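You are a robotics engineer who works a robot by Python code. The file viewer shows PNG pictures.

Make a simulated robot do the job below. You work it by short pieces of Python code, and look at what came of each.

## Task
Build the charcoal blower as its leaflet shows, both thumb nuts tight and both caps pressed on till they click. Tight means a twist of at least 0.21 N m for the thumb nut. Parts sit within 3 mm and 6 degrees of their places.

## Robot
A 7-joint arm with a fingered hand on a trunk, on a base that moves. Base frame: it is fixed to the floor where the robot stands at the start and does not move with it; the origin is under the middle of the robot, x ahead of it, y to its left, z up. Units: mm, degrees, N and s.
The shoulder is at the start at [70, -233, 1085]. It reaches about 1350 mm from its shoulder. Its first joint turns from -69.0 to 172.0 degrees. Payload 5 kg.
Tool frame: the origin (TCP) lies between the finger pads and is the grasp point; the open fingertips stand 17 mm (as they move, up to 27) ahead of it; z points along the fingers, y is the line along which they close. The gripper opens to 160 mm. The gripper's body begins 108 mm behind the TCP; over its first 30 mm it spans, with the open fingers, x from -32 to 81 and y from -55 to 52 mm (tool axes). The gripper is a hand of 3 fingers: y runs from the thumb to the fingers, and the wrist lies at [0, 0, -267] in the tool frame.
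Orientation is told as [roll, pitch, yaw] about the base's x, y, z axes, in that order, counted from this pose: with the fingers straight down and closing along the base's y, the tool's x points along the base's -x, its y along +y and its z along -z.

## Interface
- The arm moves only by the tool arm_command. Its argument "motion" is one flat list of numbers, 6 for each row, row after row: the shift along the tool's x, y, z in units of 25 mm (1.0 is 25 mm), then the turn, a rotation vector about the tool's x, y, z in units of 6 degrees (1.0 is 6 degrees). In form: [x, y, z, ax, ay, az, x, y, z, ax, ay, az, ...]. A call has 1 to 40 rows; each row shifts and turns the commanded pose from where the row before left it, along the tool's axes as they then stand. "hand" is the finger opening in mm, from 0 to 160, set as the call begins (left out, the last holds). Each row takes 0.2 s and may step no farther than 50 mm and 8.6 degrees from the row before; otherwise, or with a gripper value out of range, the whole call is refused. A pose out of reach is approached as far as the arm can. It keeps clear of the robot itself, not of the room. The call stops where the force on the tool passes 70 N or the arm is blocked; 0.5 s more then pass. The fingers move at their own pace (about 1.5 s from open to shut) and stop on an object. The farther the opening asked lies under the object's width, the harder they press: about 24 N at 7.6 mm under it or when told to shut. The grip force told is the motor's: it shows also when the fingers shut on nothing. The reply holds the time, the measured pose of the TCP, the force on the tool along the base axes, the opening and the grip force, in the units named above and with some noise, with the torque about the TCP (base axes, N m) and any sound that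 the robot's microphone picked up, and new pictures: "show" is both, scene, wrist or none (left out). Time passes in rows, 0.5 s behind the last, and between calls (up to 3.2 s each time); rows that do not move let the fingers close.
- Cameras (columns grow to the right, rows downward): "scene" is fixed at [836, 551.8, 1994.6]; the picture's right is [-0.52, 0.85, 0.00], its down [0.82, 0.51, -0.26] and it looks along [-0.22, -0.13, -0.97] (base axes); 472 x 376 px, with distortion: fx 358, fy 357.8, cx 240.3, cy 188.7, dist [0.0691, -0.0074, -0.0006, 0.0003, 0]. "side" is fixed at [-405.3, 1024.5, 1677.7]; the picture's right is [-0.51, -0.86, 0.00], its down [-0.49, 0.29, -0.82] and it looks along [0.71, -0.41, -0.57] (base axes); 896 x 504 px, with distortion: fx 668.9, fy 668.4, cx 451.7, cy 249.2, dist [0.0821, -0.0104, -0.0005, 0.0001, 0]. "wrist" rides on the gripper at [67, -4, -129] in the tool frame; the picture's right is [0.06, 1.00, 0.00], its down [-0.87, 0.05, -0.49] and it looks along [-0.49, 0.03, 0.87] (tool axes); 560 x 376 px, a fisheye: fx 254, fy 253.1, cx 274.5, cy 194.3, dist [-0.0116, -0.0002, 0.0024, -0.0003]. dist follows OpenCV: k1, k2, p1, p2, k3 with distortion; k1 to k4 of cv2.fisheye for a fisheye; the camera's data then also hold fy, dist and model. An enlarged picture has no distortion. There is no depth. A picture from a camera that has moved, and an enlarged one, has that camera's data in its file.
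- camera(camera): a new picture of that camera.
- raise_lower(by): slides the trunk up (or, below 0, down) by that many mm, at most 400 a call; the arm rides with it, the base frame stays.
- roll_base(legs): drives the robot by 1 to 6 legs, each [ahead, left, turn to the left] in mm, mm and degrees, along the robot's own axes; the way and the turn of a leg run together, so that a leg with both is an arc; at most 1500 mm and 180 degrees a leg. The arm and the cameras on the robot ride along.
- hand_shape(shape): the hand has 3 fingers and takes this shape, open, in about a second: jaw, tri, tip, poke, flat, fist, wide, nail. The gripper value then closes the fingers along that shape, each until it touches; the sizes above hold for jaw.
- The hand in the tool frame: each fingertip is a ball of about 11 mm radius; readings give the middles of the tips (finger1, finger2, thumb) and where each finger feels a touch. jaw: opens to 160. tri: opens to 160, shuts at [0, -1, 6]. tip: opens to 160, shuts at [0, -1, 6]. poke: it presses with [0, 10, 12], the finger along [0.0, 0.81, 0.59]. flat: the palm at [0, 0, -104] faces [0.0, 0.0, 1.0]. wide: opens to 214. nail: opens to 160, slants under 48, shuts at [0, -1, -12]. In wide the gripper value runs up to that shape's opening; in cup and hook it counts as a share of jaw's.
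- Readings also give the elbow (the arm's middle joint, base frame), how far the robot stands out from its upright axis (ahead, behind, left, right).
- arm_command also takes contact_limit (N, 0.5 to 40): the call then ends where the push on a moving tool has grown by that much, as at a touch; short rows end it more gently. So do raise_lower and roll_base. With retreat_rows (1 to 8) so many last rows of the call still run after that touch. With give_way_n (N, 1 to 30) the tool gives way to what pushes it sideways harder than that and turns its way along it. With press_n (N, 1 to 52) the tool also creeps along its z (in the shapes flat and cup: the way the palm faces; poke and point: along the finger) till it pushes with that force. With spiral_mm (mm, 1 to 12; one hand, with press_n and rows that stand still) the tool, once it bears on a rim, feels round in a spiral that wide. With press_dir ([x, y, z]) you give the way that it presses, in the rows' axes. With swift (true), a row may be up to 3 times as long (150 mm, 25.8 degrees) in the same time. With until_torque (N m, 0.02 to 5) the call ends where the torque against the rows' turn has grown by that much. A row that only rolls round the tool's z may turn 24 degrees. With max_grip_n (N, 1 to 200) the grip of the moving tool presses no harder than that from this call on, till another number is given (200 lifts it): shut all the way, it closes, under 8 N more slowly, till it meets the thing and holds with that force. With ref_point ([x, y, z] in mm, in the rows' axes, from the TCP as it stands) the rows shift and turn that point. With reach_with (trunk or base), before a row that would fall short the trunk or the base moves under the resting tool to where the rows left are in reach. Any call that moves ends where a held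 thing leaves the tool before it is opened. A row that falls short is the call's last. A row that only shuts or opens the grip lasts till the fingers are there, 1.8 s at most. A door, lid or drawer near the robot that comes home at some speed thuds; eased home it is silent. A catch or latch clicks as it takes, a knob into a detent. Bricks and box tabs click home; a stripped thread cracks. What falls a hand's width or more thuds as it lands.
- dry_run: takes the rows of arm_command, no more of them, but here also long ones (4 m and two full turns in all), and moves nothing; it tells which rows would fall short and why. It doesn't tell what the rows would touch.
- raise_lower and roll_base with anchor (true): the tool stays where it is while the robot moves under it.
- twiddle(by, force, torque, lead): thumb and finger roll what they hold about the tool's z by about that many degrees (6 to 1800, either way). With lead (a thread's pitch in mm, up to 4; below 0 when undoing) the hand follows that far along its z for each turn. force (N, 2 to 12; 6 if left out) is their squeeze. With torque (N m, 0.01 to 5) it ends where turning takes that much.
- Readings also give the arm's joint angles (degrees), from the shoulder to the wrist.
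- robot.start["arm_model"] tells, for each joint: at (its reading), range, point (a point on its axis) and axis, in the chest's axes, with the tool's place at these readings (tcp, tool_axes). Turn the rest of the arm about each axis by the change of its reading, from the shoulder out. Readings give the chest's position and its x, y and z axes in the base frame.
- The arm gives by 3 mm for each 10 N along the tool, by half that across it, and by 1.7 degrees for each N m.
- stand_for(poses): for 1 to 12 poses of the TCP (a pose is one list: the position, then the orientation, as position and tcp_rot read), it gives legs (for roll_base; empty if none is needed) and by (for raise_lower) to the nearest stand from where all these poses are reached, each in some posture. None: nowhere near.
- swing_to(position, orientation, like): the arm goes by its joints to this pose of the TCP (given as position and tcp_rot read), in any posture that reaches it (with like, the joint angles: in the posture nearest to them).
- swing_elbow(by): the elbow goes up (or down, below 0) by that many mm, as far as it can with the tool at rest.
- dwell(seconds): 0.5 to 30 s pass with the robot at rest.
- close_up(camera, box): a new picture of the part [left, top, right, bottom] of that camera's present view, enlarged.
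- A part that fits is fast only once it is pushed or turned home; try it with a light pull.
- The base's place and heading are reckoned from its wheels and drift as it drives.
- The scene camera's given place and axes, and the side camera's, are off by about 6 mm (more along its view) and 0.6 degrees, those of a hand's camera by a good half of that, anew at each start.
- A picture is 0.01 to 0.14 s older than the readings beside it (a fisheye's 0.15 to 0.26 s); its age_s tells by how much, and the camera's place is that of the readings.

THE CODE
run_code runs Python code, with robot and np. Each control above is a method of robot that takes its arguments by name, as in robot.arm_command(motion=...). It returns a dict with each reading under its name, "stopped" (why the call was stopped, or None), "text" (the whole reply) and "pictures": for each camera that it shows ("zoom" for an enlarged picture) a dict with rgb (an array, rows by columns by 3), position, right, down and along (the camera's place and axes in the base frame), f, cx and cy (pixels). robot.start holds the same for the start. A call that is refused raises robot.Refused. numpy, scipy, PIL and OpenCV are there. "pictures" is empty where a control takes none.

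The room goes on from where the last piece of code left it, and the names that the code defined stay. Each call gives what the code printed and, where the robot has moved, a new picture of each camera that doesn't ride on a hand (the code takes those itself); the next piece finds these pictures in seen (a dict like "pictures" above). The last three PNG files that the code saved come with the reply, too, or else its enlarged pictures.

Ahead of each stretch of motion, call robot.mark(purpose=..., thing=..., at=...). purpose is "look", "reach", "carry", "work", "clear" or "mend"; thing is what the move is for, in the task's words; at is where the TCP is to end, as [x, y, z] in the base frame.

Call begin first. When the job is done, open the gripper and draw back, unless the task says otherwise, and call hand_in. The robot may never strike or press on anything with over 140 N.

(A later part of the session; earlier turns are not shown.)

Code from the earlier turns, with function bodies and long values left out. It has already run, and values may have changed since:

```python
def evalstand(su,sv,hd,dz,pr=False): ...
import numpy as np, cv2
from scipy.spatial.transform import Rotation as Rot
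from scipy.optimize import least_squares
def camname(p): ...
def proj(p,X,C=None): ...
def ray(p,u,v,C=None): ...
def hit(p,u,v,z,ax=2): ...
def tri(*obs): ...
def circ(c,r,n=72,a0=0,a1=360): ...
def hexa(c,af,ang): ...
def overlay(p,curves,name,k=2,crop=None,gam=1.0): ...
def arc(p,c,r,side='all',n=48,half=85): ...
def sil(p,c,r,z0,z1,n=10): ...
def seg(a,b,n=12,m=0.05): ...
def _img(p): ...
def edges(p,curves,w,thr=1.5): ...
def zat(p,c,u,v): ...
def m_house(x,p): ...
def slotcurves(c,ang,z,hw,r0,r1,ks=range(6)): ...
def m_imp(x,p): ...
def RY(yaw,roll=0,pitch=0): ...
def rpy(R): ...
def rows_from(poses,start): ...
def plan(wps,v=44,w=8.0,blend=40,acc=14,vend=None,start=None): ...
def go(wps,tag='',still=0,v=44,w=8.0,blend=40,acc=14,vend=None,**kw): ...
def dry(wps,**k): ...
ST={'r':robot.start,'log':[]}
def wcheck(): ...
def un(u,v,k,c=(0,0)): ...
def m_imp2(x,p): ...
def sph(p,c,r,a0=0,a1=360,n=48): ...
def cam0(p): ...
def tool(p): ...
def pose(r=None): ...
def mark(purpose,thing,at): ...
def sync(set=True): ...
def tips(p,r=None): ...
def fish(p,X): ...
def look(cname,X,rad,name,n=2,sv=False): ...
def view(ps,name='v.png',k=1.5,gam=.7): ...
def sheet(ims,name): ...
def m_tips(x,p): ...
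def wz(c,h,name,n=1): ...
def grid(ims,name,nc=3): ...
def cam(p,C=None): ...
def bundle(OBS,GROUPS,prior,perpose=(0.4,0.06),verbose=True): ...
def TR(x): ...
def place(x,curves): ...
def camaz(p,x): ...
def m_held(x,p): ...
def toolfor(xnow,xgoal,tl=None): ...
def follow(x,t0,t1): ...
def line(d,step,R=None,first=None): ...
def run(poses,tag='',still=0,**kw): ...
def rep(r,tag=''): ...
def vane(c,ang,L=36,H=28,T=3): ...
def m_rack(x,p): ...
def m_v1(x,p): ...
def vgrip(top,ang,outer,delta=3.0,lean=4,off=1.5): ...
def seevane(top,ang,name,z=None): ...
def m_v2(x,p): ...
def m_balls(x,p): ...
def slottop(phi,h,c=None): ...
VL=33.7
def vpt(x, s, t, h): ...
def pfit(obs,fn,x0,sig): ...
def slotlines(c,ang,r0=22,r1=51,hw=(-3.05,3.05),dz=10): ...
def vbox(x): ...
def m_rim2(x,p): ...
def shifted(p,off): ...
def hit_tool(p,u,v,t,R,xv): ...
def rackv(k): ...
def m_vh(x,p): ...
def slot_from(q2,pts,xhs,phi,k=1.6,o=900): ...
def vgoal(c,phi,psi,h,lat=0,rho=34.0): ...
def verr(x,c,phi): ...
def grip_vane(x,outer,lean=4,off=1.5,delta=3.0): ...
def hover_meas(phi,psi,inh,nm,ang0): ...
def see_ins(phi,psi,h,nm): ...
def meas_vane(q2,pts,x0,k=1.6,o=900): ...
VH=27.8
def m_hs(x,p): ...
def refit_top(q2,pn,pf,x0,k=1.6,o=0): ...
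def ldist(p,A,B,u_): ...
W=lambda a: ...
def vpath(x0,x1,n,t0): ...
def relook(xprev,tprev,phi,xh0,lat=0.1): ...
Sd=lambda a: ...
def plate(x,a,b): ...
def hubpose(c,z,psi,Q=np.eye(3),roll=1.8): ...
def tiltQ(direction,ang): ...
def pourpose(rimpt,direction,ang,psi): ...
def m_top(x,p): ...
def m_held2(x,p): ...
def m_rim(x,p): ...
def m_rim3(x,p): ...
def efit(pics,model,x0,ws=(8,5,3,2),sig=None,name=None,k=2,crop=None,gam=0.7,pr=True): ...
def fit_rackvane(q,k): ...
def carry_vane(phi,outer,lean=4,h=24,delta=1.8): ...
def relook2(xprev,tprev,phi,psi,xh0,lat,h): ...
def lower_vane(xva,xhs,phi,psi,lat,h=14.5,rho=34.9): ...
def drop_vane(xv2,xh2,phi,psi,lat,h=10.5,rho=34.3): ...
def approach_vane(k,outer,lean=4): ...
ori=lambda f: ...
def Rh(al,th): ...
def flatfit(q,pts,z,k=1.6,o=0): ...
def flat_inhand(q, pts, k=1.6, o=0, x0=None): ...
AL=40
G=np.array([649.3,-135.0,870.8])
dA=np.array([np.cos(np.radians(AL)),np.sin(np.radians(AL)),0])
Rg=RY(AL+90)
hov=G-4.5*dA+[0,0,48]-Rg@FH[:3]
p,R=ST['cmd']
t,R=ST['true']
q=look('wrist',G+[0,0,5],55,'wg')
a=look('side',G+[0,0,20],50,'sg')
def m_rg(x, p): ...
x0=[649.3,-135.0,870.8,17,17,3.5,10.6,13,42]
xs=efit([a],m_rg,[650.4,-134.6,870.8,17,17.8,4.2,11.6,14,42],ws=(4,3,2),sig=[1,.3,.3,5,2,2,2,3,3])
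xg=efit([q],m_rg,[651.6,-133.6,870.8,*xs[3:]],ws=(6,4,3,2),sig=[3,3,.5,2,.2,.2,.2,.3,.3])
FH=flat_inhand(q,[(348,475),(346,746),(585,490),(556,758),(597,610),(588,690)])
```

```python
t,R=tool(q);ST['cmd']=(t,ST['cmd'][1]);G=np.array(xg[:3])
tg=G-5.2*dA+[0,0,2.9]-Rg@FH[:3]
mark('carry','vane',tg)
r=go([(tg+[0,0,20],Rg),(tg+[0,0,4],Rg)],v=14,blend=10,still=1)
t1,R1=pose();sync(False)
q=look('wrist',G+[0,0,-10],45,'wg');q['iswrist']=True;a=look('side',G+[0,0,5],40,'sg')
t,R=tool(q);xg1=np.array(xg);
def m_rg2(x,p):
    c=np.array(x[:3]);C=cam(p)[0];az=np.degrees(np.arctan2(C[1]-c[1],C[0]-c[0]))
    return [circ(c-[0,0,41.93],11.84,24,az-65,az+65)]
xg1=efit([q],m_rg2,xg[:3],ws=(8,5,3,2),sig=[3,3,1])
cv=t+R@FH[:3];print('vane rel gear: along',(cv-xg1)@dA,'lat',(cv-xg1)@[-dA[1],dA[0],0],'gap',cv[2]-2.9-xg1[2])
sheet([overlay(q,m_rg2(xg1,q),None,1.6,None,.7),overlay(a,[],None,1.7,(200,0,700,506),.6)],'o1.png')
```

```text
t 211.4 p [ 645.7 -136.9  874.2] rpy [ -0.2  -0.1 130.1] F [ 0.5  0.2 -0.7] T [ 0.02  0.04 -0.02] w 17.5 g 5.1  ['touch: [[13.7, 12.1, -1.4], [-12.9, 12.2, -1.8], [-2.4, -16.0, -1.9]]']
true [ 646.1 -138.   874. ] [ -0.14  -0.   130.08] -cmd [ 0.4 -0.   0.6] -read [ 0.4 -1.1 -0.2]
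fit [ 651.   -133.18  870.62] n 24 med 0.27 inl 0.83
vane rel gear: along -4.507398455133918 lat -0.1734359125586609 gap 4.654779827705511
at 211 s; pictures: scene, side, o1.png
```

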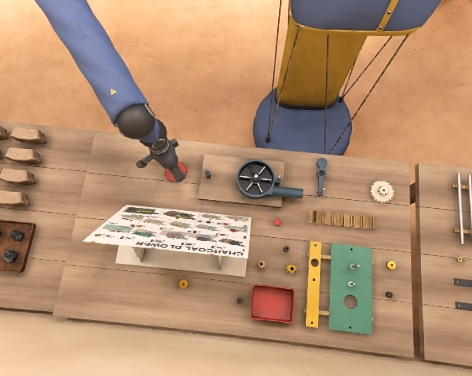

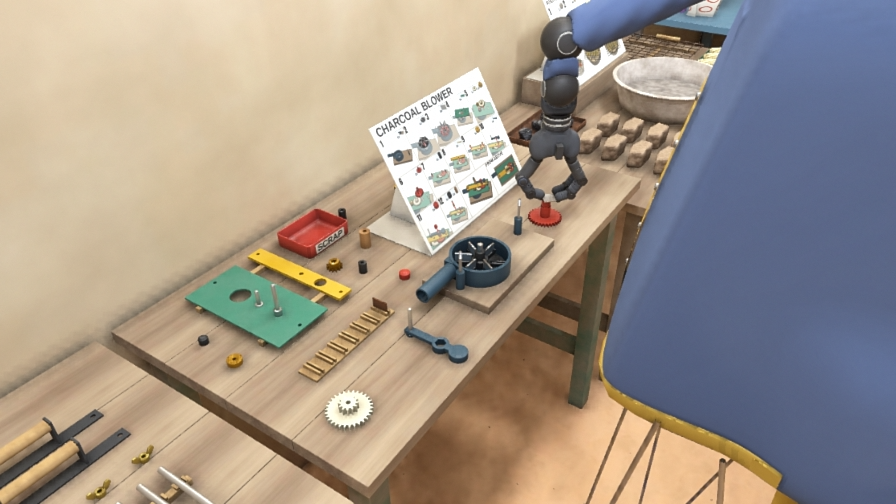

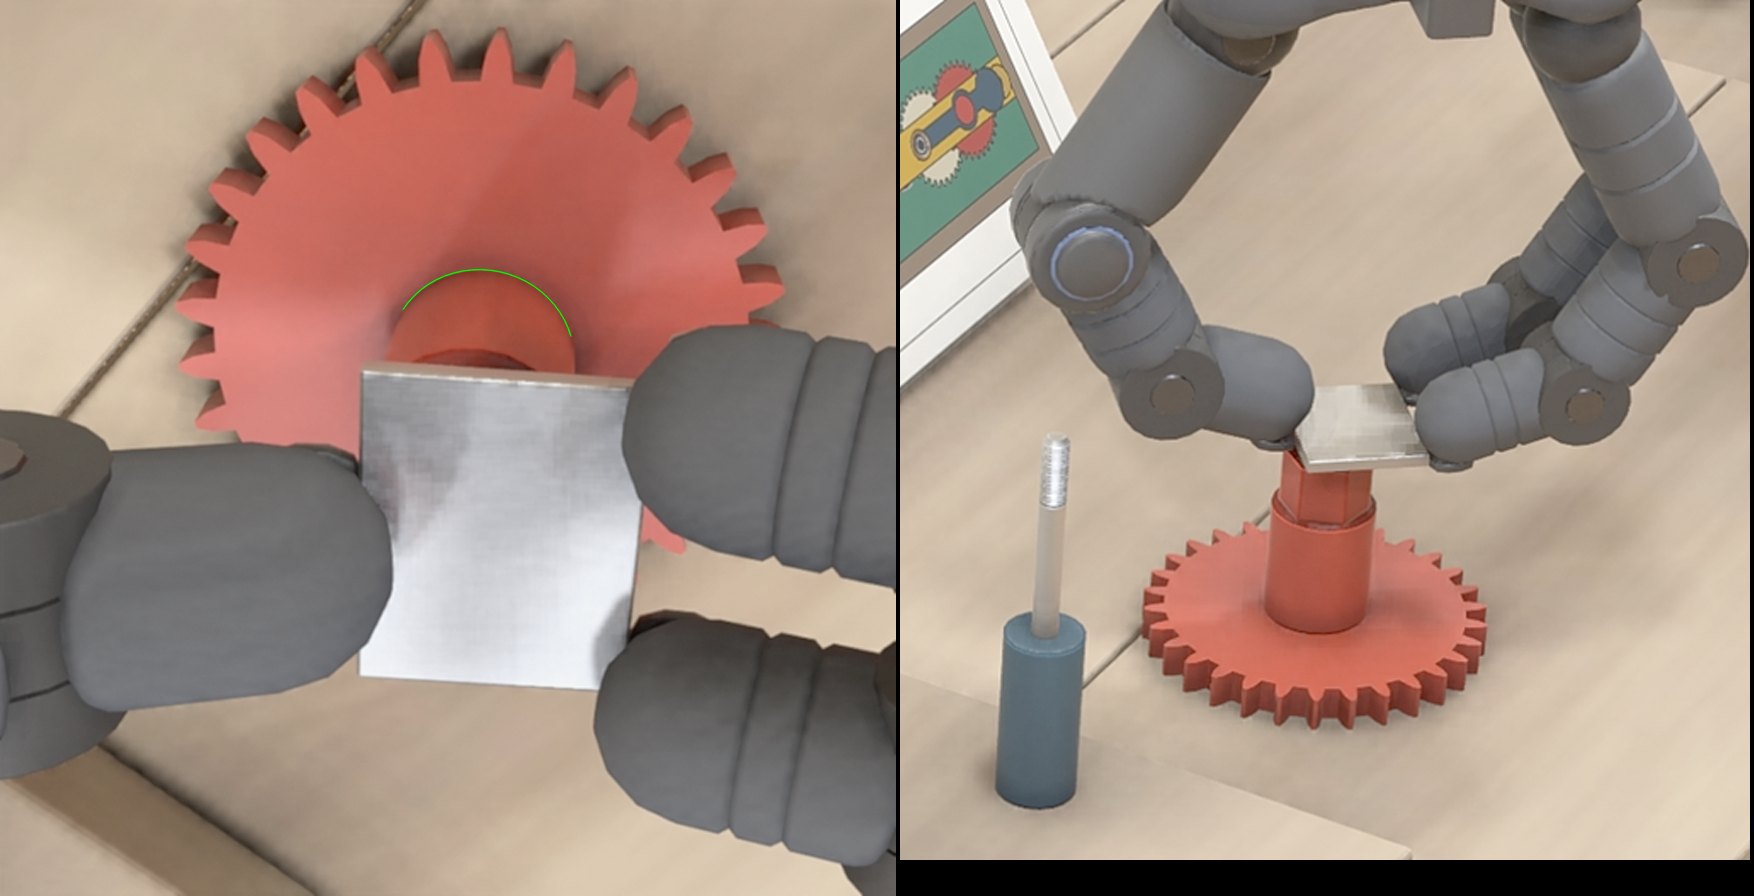

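```python
mark('carry','vane',tg)
r=run(line([0,0,-5.0],1.0,first=-0.6*dA),contact_limit=1.5)
r=run([],still=2);print(r.get('mean force'))
t,R=pose();print(t)
a=look('side',G+[0,0,5],25,'sg')
sheet([overlay(a,[],None,2.5,(300,100,620,400),.6)],'o1.png')
```

```text
t 213.3 p [ 646.2 -137.5  870.5] rpy [ -0.2  -0.1 130.1] F [0.3 0.5 0. ] T [-0.01  0.    0.01] w 17.5 g 5.1 STOP stopped in row 5: the force on the tool changed by as much as was asked; the commanded pose now lies on the row's line, as far along as the tool got ['touch: [[13.4, 12.1, -0.1], [-12.8, 11.9, -1.7], [-2.3, -16.1, -1.1]]']
 t 213.8 p [ 646.2 -137.4  870.5] rpy [ -0.2  -0.1 130.1] F [0.4 0.2 0.1] T [ 0.01 -0.03 -0.04] w 17.5 g 4.4  ['mean force: [0.07, -0.11, -0.31]', 'touch: [[13.0, 12.4, -1.4], [-12.6, 11.7, -1.8], [-1.6, -15.8, -1.1]]']
[0.07, -0.11, -0.31]
[ 646.23214478 -137.36475668  870.5       ]
at 214 s; pictures: scene, side, o1.png
```

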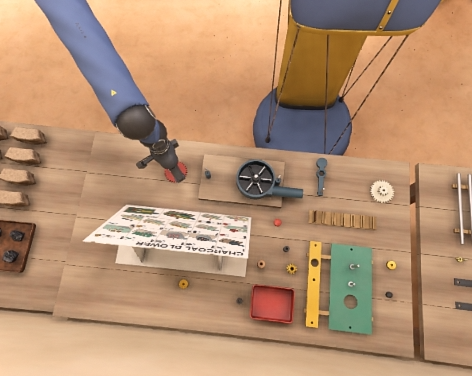

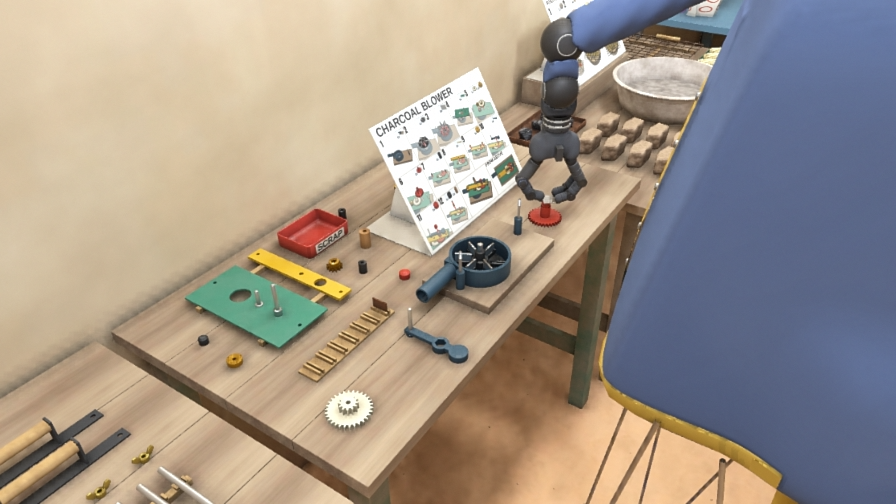

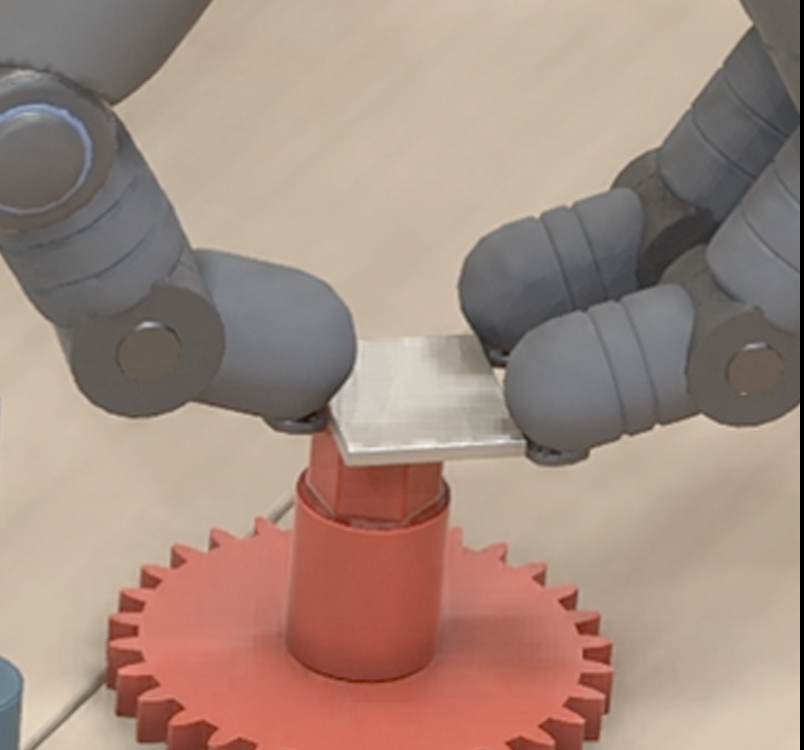

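```python
r=run(line([0,0,-1.3],0.65),still=3);Fz=r['mean force'][2]
if Fz<0.25:
    r=run(line([0,0,-0.9],0.9),still=3);Fz=r['mean force'][2]
print(Fz)
if Fz>0.2:
    mark('clear','vane',ST['cmd'][0]);r=run([],still=2,hand=34)
a=look('side',G+[0,0,5],25,'sg');q=look('wrist',G+[0,0,-10],45,'wg')
sheet([overlay(q,[],None,1.4,None,.7),overlay(a,[],None,2.5,(300,100,620,400),.6)],'o1.png')
```

```text
t 214.9 p [ 646.2 -137.5  870.2] rpy [ -0.2  -0.1 130.1] F [0.4 0.5 2.1] T [-0.   -0.03  0.02] w 17.4 g 5.1  ['mean force: [0.26, -0.03, 1.59]', 'touch: [[14.1, 12.2, -2.2], [-13.5, 12.0, -1.6], [-1.9, -16.5, -0.3]]']
1.59
 t 216.3 p [ 646.6 -136.9  867.3] rpy [ -0.2  -0.1 130.1] F [-0.1  0.5 -0.7] T [-0.01  0.   -0.01] w 34.0 g 0.0  ['mean force: [0.1, -0.1, 1.01]']
at 216 s; pictures: scene, side, o1.png
```

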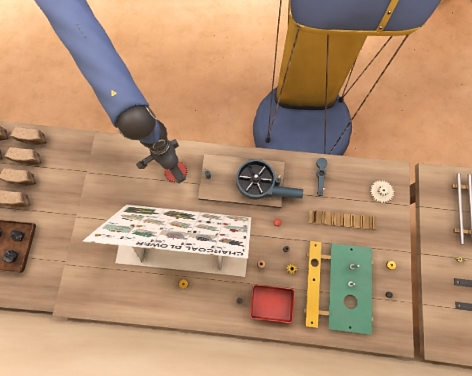

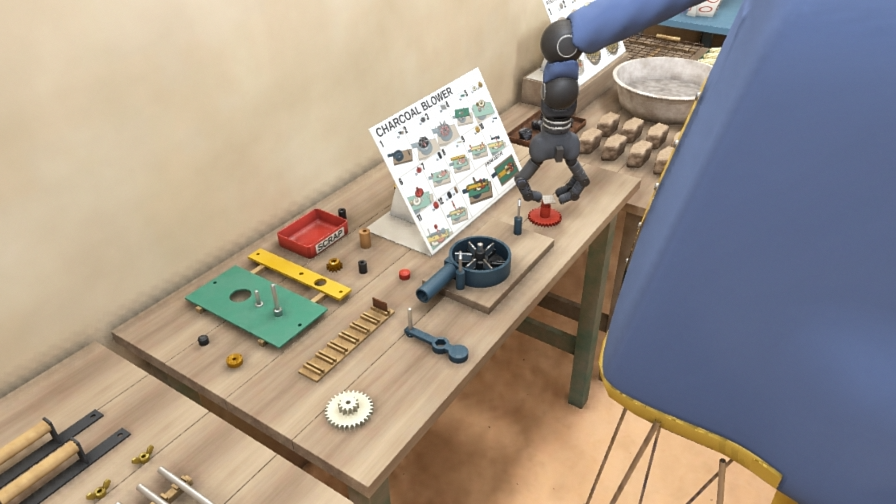

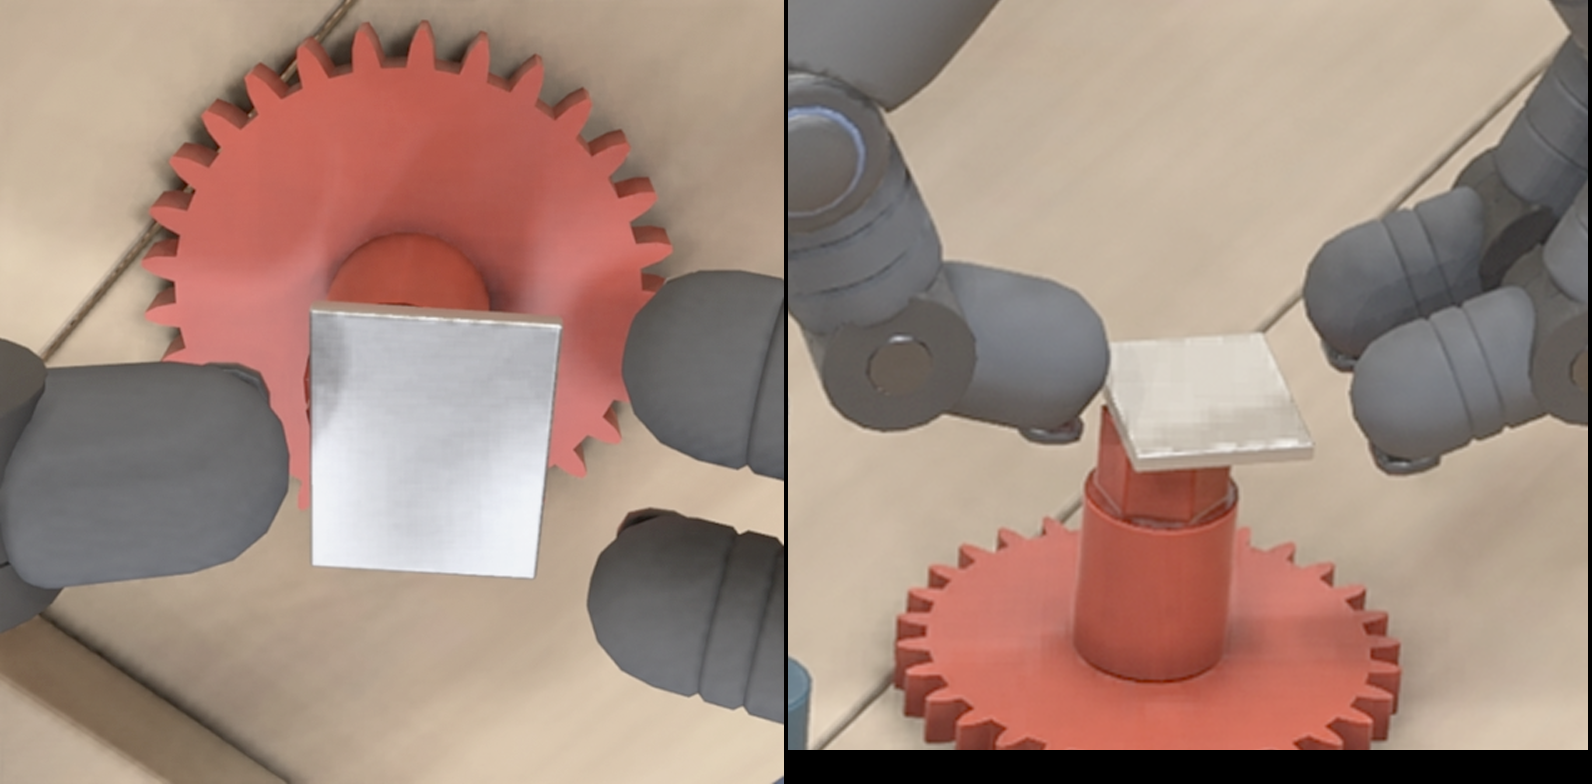

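```python
q['iswrist']=True
xg1=efit([q],m_rg2,xg[:3],ws=(8,5,3,2),sig=[3,3,.5])
cV,aV=flatfit(q,[(311,311),(560,324),(535,577),(313,564)],xg1[2]+2.9,k=1.4)
print('along',(cV-xg1)@dA,'lat',(cV-xg1)@[-dA[1],dA[0],0])
OFFV=cV-xg1;AL=aV-90;dA=np.array([np.cos(np.radians(AL)),np.sin(np.radians(AL)),0])
p,R=ST['cmd'];TH=20
mark('clear','vane',p+[0,0,55]-15*dA)
r=go([(p+[0,0,30],R),(p+[0,0,58]-15*dA,Rh(AL,78))],blend=15)
r=robot.hand_shape(shape='jaw');rep(r)
Rp=Rh(AL,TH);Bc=G-16*dA+[0,0,-10.3];gp=Bc-Rp@[0,11.2,6]
st=gp-32*dA+[0,0,6]
mark('reach','vane',st)
wp=[(G-40*dA+[0,0,75],Rh(AL,55)),(st-8*dA+[0,0,35],Rh(AL,30)),(st,Rp)]
print(dry(wp))
r=go(wp,blend=[25,20],w=5.0,hand=14,still=2);sync()
print(r['elbow'],r['joint angles'],r['fingertips'])
q=look('wrist',G-8*dA+[0,0,-5],55,'wg');a=look('side',G-25*dA+[0,0,-5],55,'sg')
sheet([overlay(q,[],None,1.6,None,.7),overlay(a,[],None,1.7,(200,0,750,506),.6)],'o1.png')
```

```text
fit [ 652.26 -131.92  870.69] n 24 med 0.29 inl 0.96
[ 648.67 -135.65  873.59] [33.0, 27.1, 33.3, 27.2] 130.38
along -5.145858910180696 lat -0.5500325195432524
 t 218.0 p [ 634.7 -145.8  925.9] rpy [-12.2   0.2 130.4] F [-0.2 -0.6  0.3] T [-0.03 -0.02  0.  ] w 34.2 g 0.0  []
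 t 218.9 p [ 634.9 -145.8  925.7] rpy [-12.2   0.3 130.4] F [0.1 0.3 0. ] T [-0.01 -0.   -0.05] w 156.2 g 0.2  []
12 every row is in reach
fingertips at the last pose, as now bent (base frame): [[627.0, 85.0, 793.0], [600.0, 98.0, 793.0], [637.0, 146.0, 961.0]]
None
 t 223.1 p [ 613.2 -164.   877.7] rpy [-70.3   0.1 130.6] F [-0.1 -0.7 -0.2] T [ 0.02 -0.01  0.02] w 14.6 g 0.1  ['mean force: [-0.05, -0.07, 0.02]']
true [ 614.1 -164.7  878.9] [-70.19   0.18 130.51] -cmd [ 0.7  0.4 -0.1] -read [ 0.9 -0.7  1.2]
[297.4, -308.6, 1391.6] [79.3, 99.2, -141.2, 108.7, 28.2, 27.8, -120.3] [[14.6, 18.4, 6.6], [-15.0, 18.7, 6.4], [0.2, -18.9, 4.8]]
at 223 s; pictures: scene, side, o1.png
```

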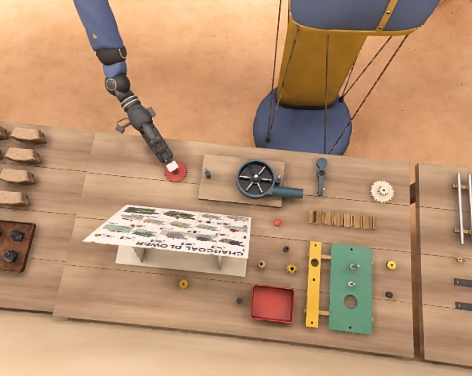

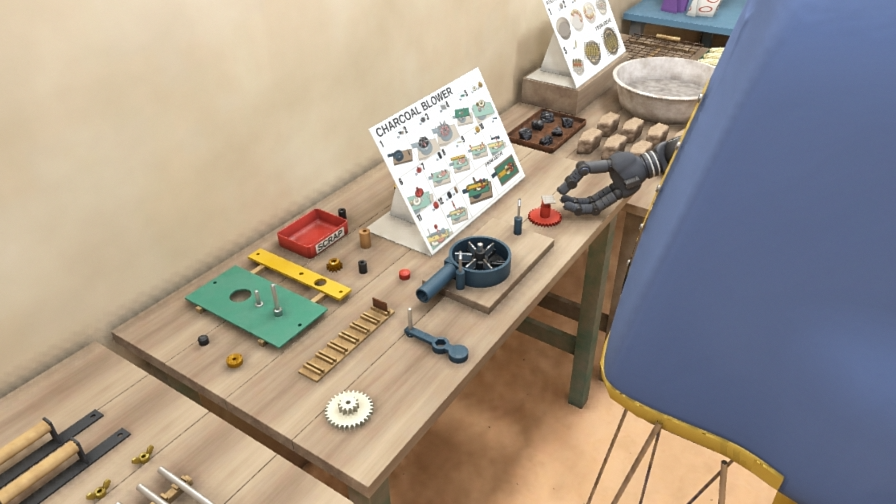

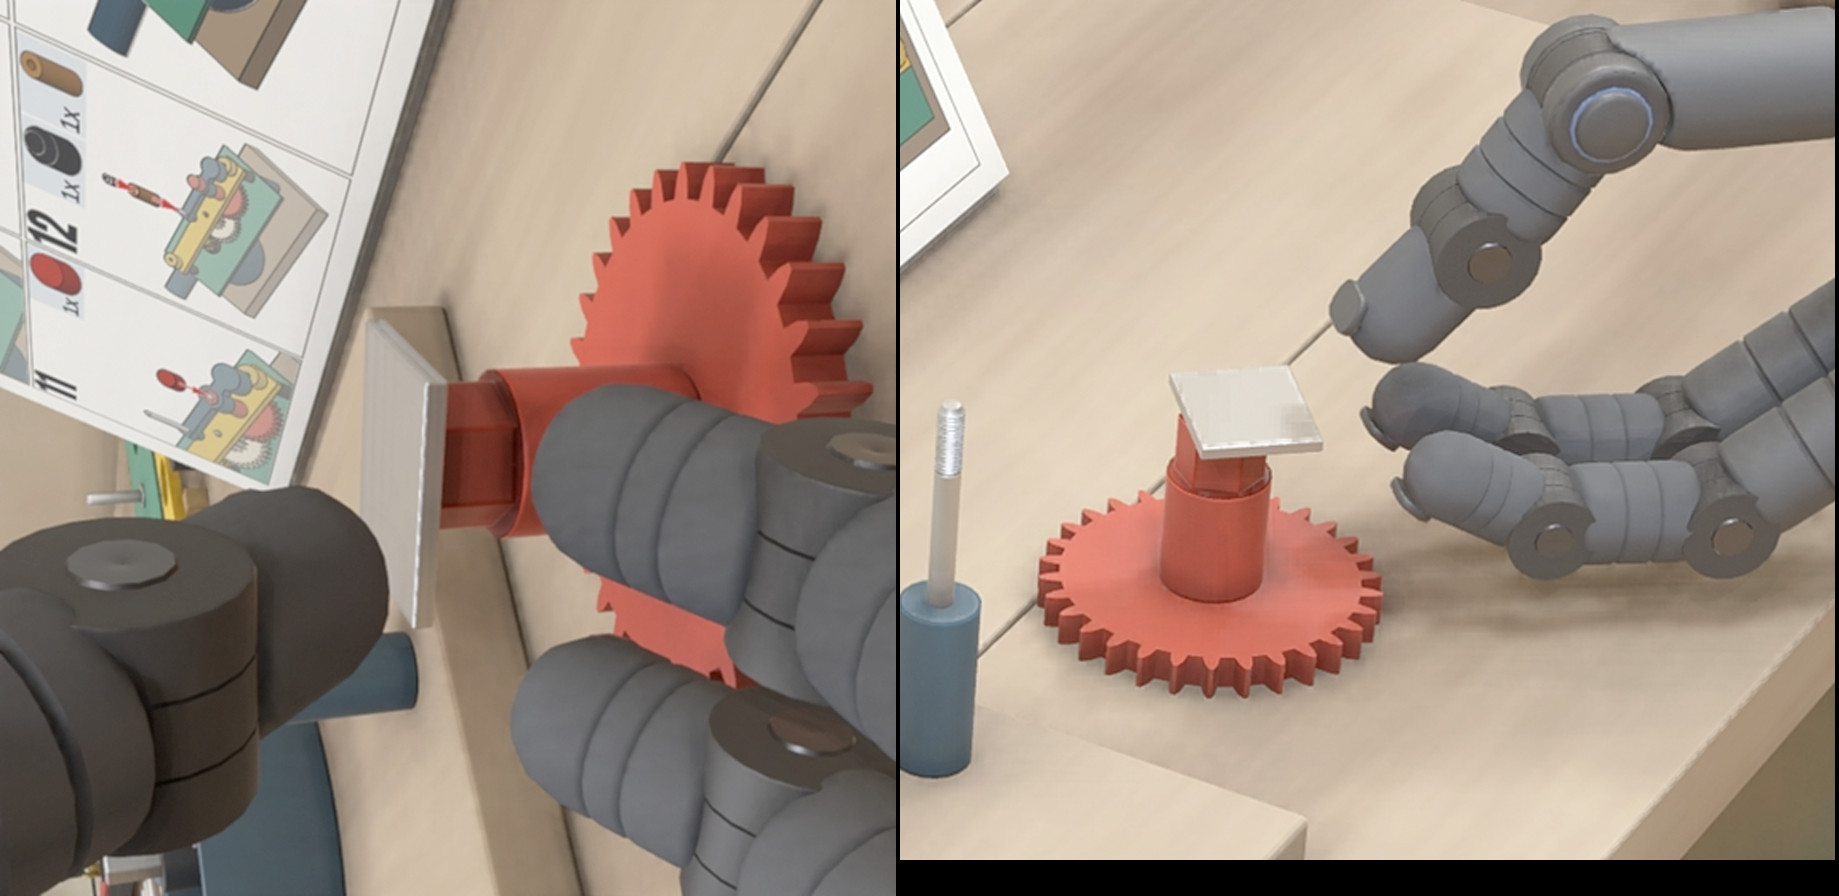

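```python
nA=np.array([-dA[1],dA[0],0])
def fv(x,al,la,dz): 
    a_=np.radians(x[3]);d_=np.array([np.cos(a_),np.sin(a_),0]);n_=np.array([-d_[1],d_[0],0])
    return (np.array(x[:3])+al*13.6*d_+la*16.6*n_+[0,0,dz])[None]
obs=[(q,k_,np.array(un(*p_,1.6)),1) for k_,p_ in [((-1,-1,0),(427,383)),((1,-1,0),(367,320)),((-1,1,0),(414,624)),((-1,1,-2.9),(431,626)),((-1,-1,-2.9),(446,385))]]
xw=pfit(obs,fv,[*cV,AL],[3,3,3,.5])
obs=[(a,k_,np.array(un(p_[0]-900,p_[1],1.7,(200,0))),1) for k_,p_ in [((1,-1,0),(1170,372)),((-1,-1,0),(1287,366)),((-1,1,0),(1322,441)),((1,1,0),(1200,446))]]
xsd=pfit(obs,fv,[*xw[:3],AL],[1,1,1,1])
T=tips(q);t,R=tool(q)
print([( ((c_-xw[:3])@dA).round(1),((c_-xw[:3])@nA).round(1),(c_-xw[:3])[2].round(1)) for c_ in T])
sheet([overlay(q,[sph(q,c_,r_) for c_,r_ in zip(T,(10.3,10.3,11.7))]+[np.concatenate([fv(xw,i,j,0) for i,j in((1,1),(1,-1),(-1,-1),(-1,1),(1,1))])],None,1.6,None,.7),
 overlay(a,[sph(a,c_,r_) for c_,r_ in zip(T,(10.3,10.3,11.7))]+[np.concatenate([fv(xw,i,j,0) for i,j in((1,1),(1,-1),(-1,-1),(-1,1),(1,1))])],None,3,(300,100,600,400),.6)],'o1.png')
```

```text
pfit [ 647.97 -135.78  873.72   39.87] [-1.2  0.6 -0.5  0.8 -0.8  1.2  1.5 -1.4  1.1 -1.2]
pfit [ 646.55 -136.39  873.68   39.74] [-0.2 -0.  -0.  -0.7 -1.  -0.4  0.6  1. ]
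[(-44.5, -14.7, -14.3), (-44.9, 14.9, -14.6), (-33.6, -0.2, 21.3)]
at 223 s; pictures: o1.png
```

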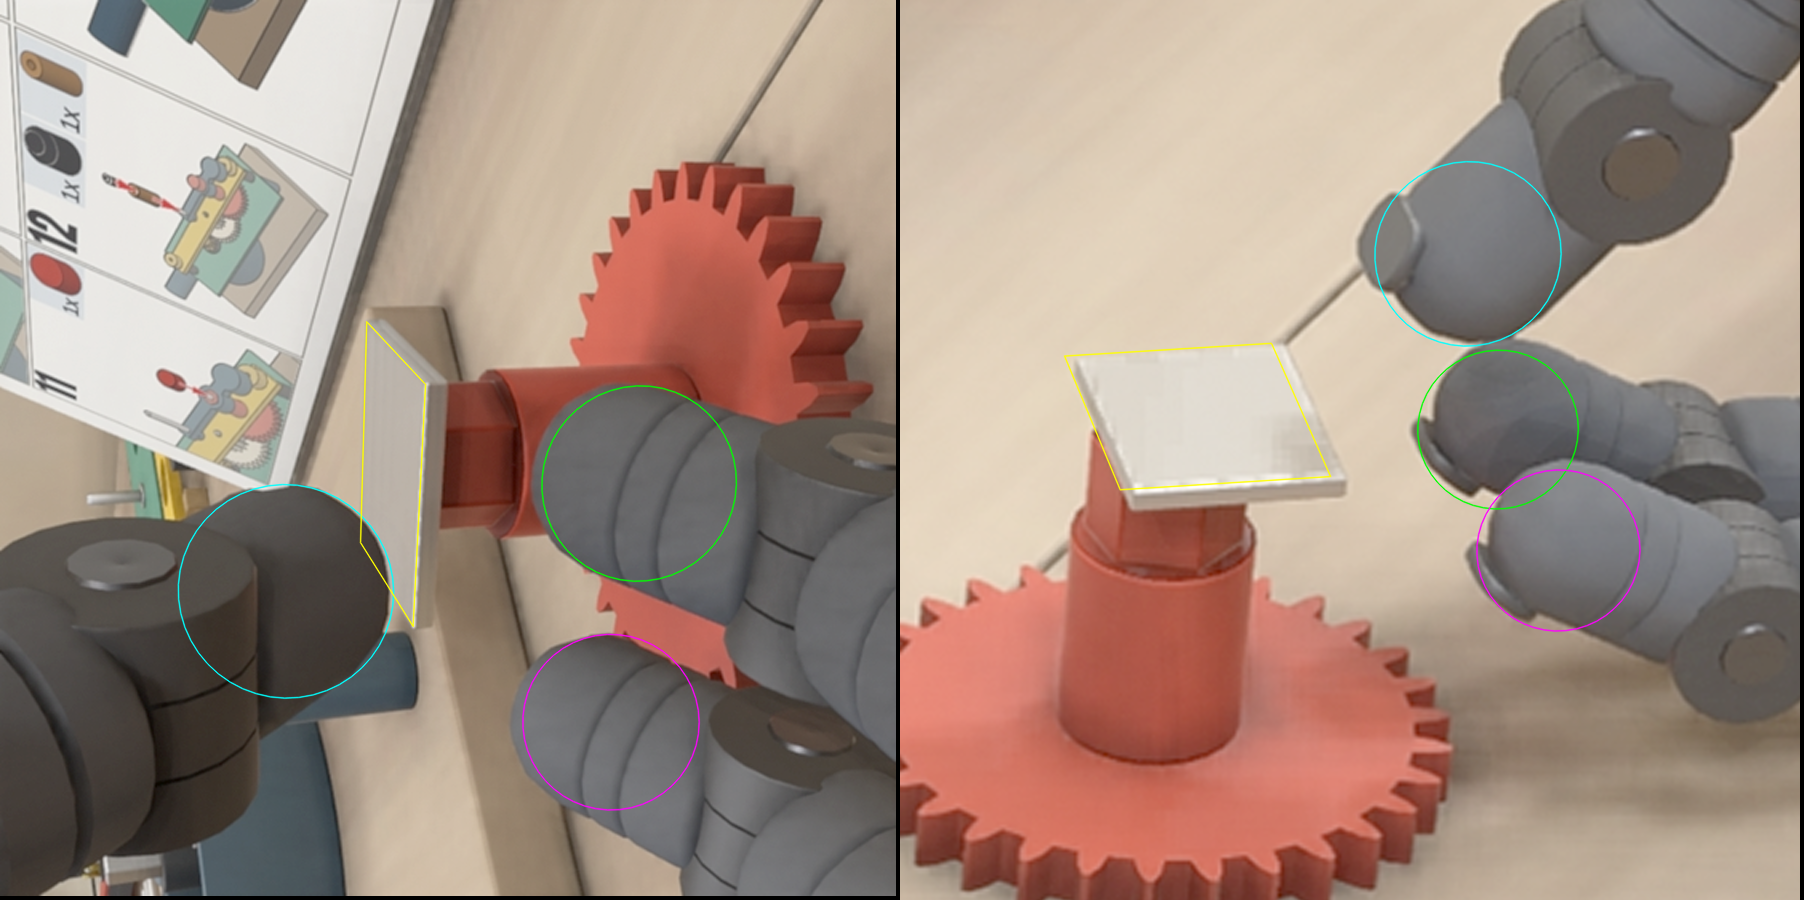

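```python
p,R=ST['cmd']=(tool(q)[0],ST['cmd'][1])
tg=p+31.2*dA+[0,0,-5.8]
mark('reach','vane',tg)
r=go([(p+10*dA+[0,0,-5.0],R),(tg,R)],v=8,blend=5,acc=4,still=1)
q=look('wrist',G-8*dA+[0,0,-5],45,'wg');a=look('side',G-12*dA+[0,0,-5],30,'sg')
T=tips(q);print([( ((c_-xw[:3])@dA).round(1),((c_-xw[:3])@nA).round(1),(c_-xw[:3])[2].round(1)) for c_ in T])
sheet([overlay(q,[sph(q,c_,r_) for c_,r_ in zip(T,(10.3,10.3,11.7))]+[np.concatenate([fv(xw,i,j,0) for i,j in((1,1),(1,-1),(-1,-1),(-1,1),(1,1))])],None,1.6,None,.7),
 overlay(a,[],None,2.4,(280,80,680,450),.6)],'o1.png')
```

```text
t 224.6 p [ 637.7 -141.6  872.8] rpy [-70.3   0.1 130.6] F [ 0.1 -0.6  0.3] T [0.02 0.   0.  ] w 14.6 g 0.2  []
[(-13.3, -14.9, -20.7), (-13.6, 14.7, -20.9), (-2.3, -0.4, 15.0)]
at 225 s; pictures: scene, side, o1.png
```

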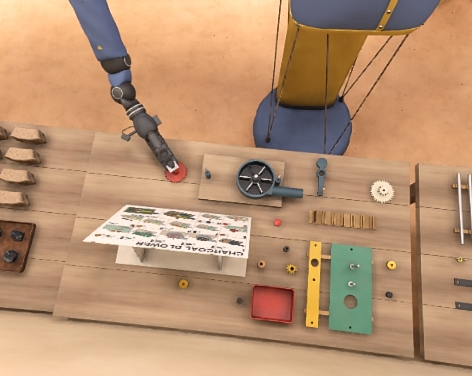

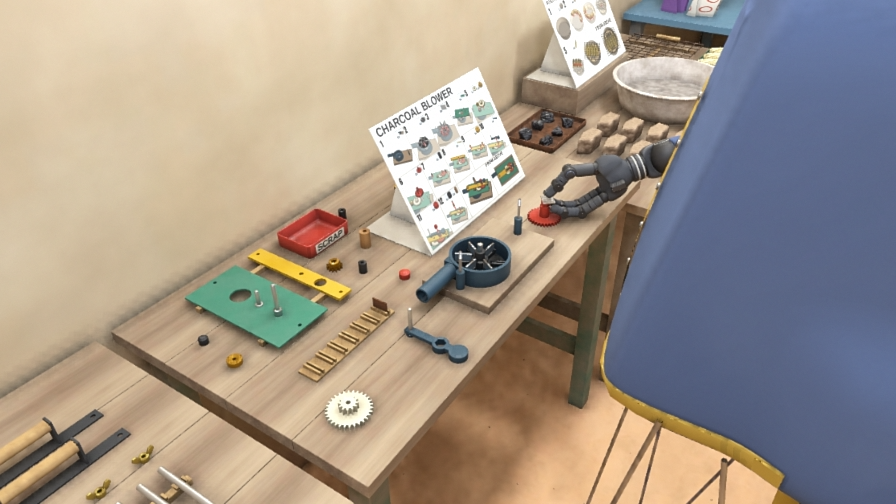

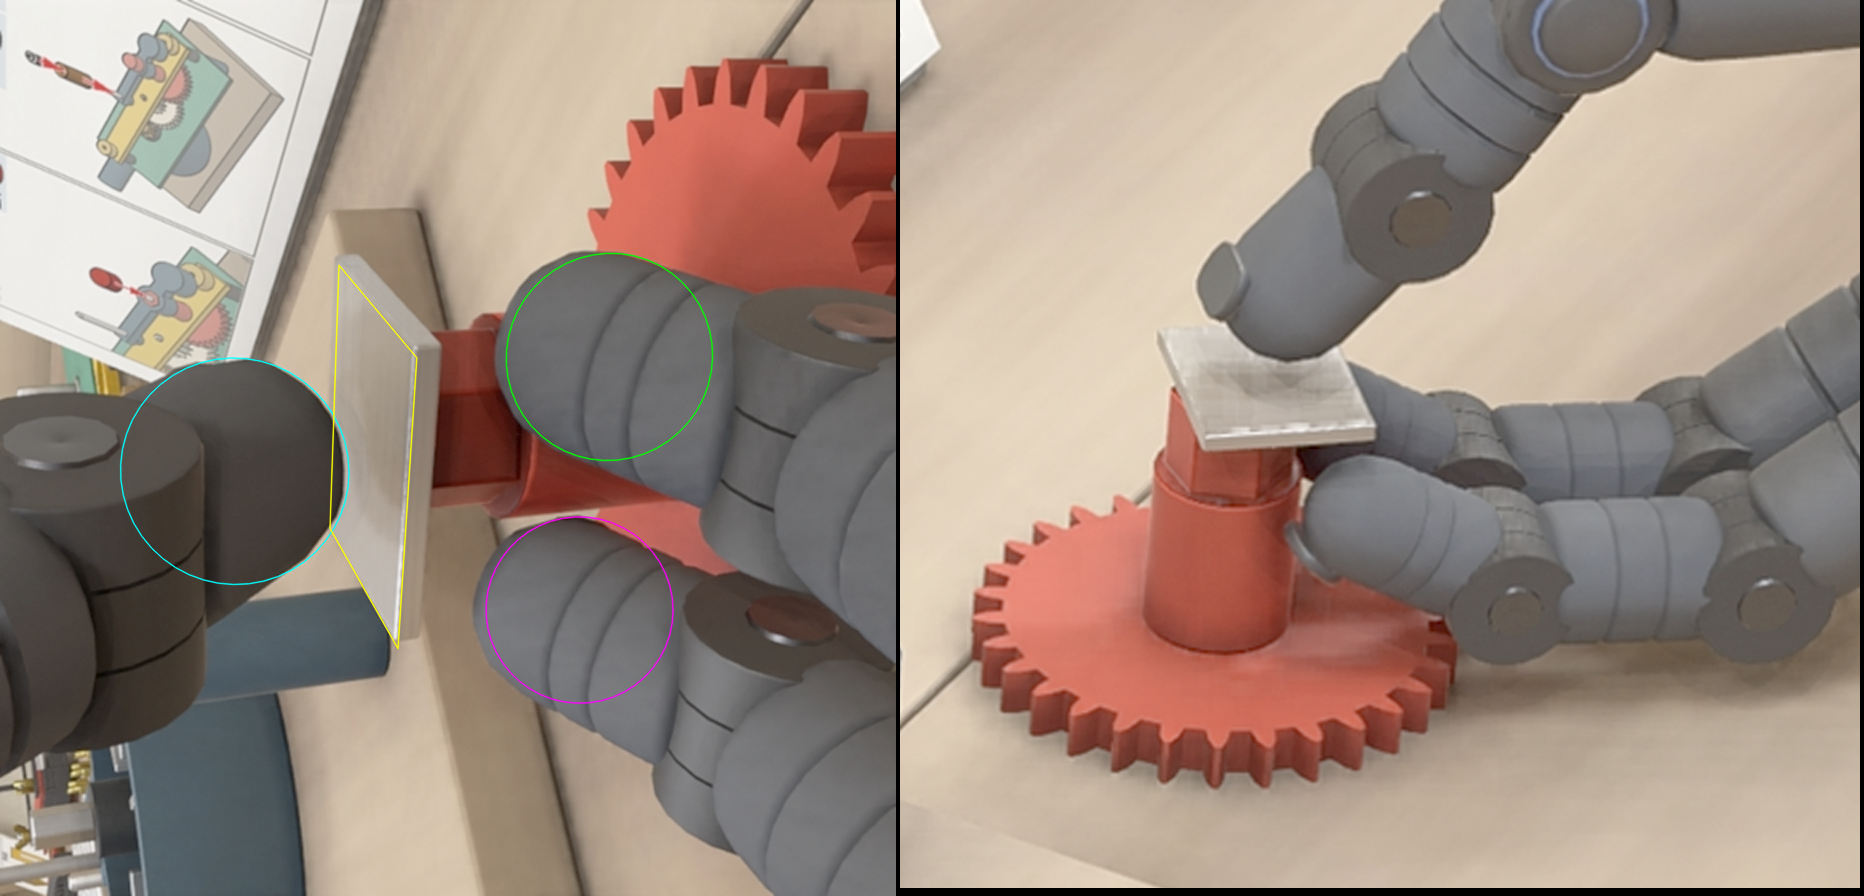

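```python
obs=[(a,k_,np.array(un(p_[0]-900,p_[1],2.4,(280,80))),1) for k_,p_ in [((1,-1,0),(1157,328)),((-1,1,0),(1376,429)),((1,1,0),(1205,436))]]
xsd2=pfit(obs,fv,[*xsd[:3],AL],[3,3,.1,2]);print('moved',(xsd2-xsd)[:3]@dA,(xsd2-xsd)[:3]@nA)
obs=[(q,k_,np.array(un(*p_,1.6)),1) for k_,p_ in [((-1,-1,0),(417,350)),((1,-1,0),(338,257)),((-1,1,0),(398,640)),((-1,1,-2.9),(418,637)),((-1,-1,-2.9),(440,347))]]
xw2=pfit(obs,fv,[*xw[:3],AL],[3,3,3,.5]);print('moved',(xw2-xw)[:3]@dA,(xw2-xw)[:3]@nA)
xs2=efit([a],lambda x,p:[circ(np.array([x[0],x[1],xs[2]-42.03]),11.9,24,60,190)],xs[:2],ws=(10,6,3,2),sig=[3,3]);print((xs2-xs[:2])@dA[:2],(xs2-xs[:2])@nA[:2])
sheet([overlay(a,[sph(a,c_+(xsd-xw)[:3],r_) for c_,r_ in zip(T,(10.8,10.8,11.7))]+m_rg(xs,a),None,3,(280,80,680,450),.6)],'o1.png')
```

```text
pfit [ 647.35 -135.44  873.68   40.38] [ 0.9  0.9 -1.  -1.3  0.2  0.5]
moved 1.2215187982310913 0.21156849345165246
pfit [ 648.93 -135.61  873.68   39.88] [-1.7 -0.5 -0.7  0.6 -1.4 -0.   2.1 -0.3  1.7  0.2]
moved 0.8435507746731098 -0.4928418623097296
fit [ 651.75 -133.54] n 24 med 0.06 inl 1.0
1.4445281879310248 -0.3820080225508573
at 225 s; pictures: o1.png
```

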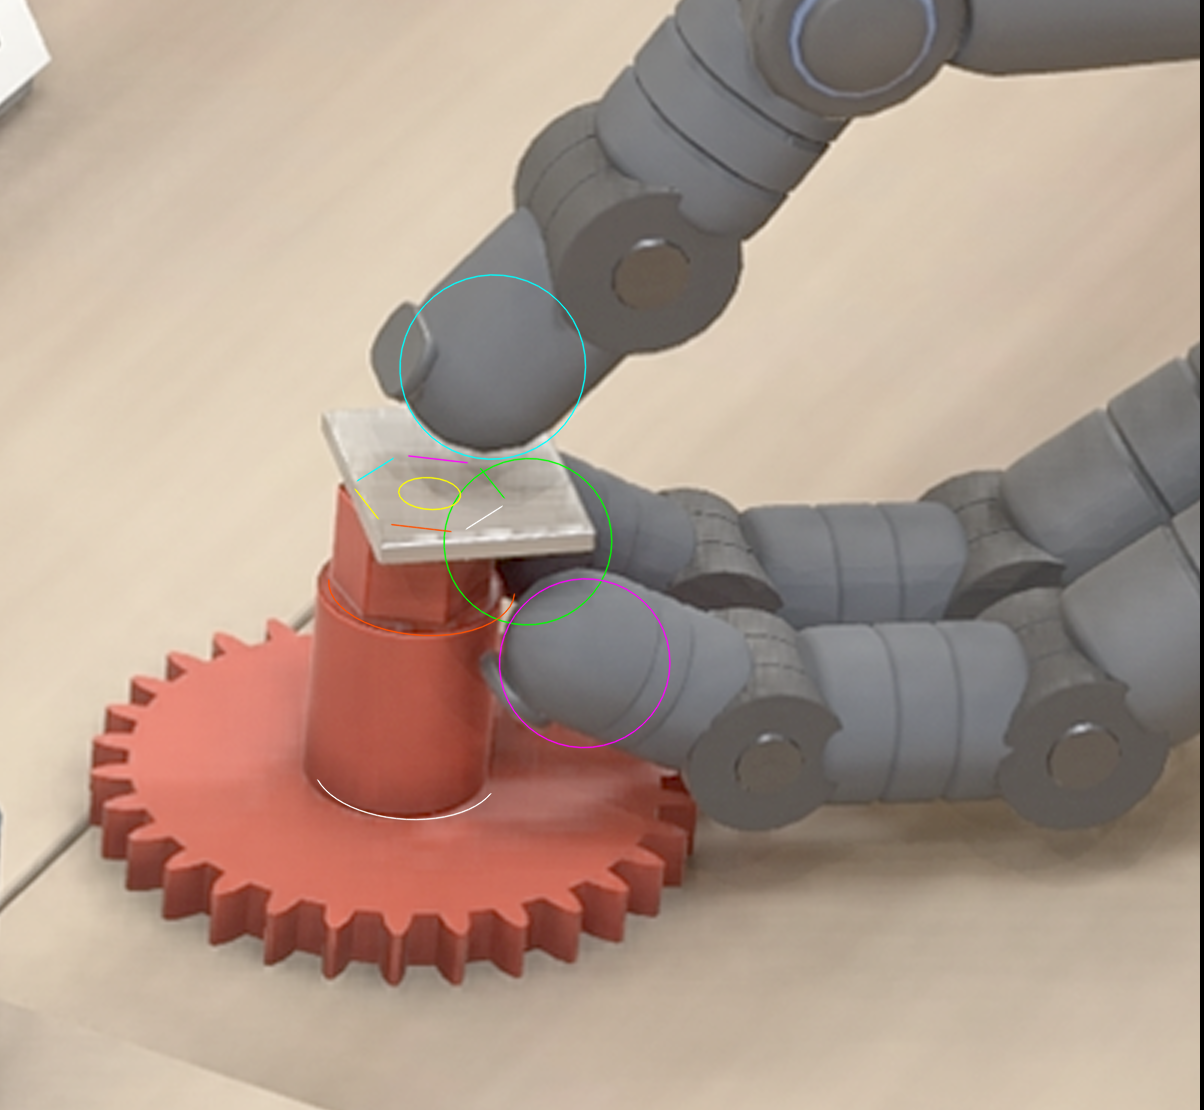

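```python
mark('reach','vane',ST['cmd'][0])
r=run([],still=4,hand=0,max_grip_n=5);print(r['fingertips'])
q=look('wrist',G-8*dA+[0,0,-5],45,'wg');a=look('side',G-12*dA+[0,0,-5],30,'sg')
sheet([overlay(q,[],None,1.6,None,.7),overlay(a,[],None,2.4,(280,80,680,450),.6)],'o1.png')
```

```text
t 226.0 p [ 637.6 -141.9  873. ] rpy [-70.3   0.1 130.6] F [-0.2  0.8  1.5] T [ 0.02 -0.05  0.  ] w 0.2 g 4.7  ['mean force: [0.04, 0.11, 0.7]', 'touch: [[14.7, 1.9, 2.6], [-14.9, 2.0, 4.2], [-0.1, -3.0, 8.6]]']
[[14.8, 10.0, 5.3], [-14.2, 10.0, 5.5], [-0.1, -12.5, 4.5]]
at 226 s; pictures: scene, side, o1.png
```

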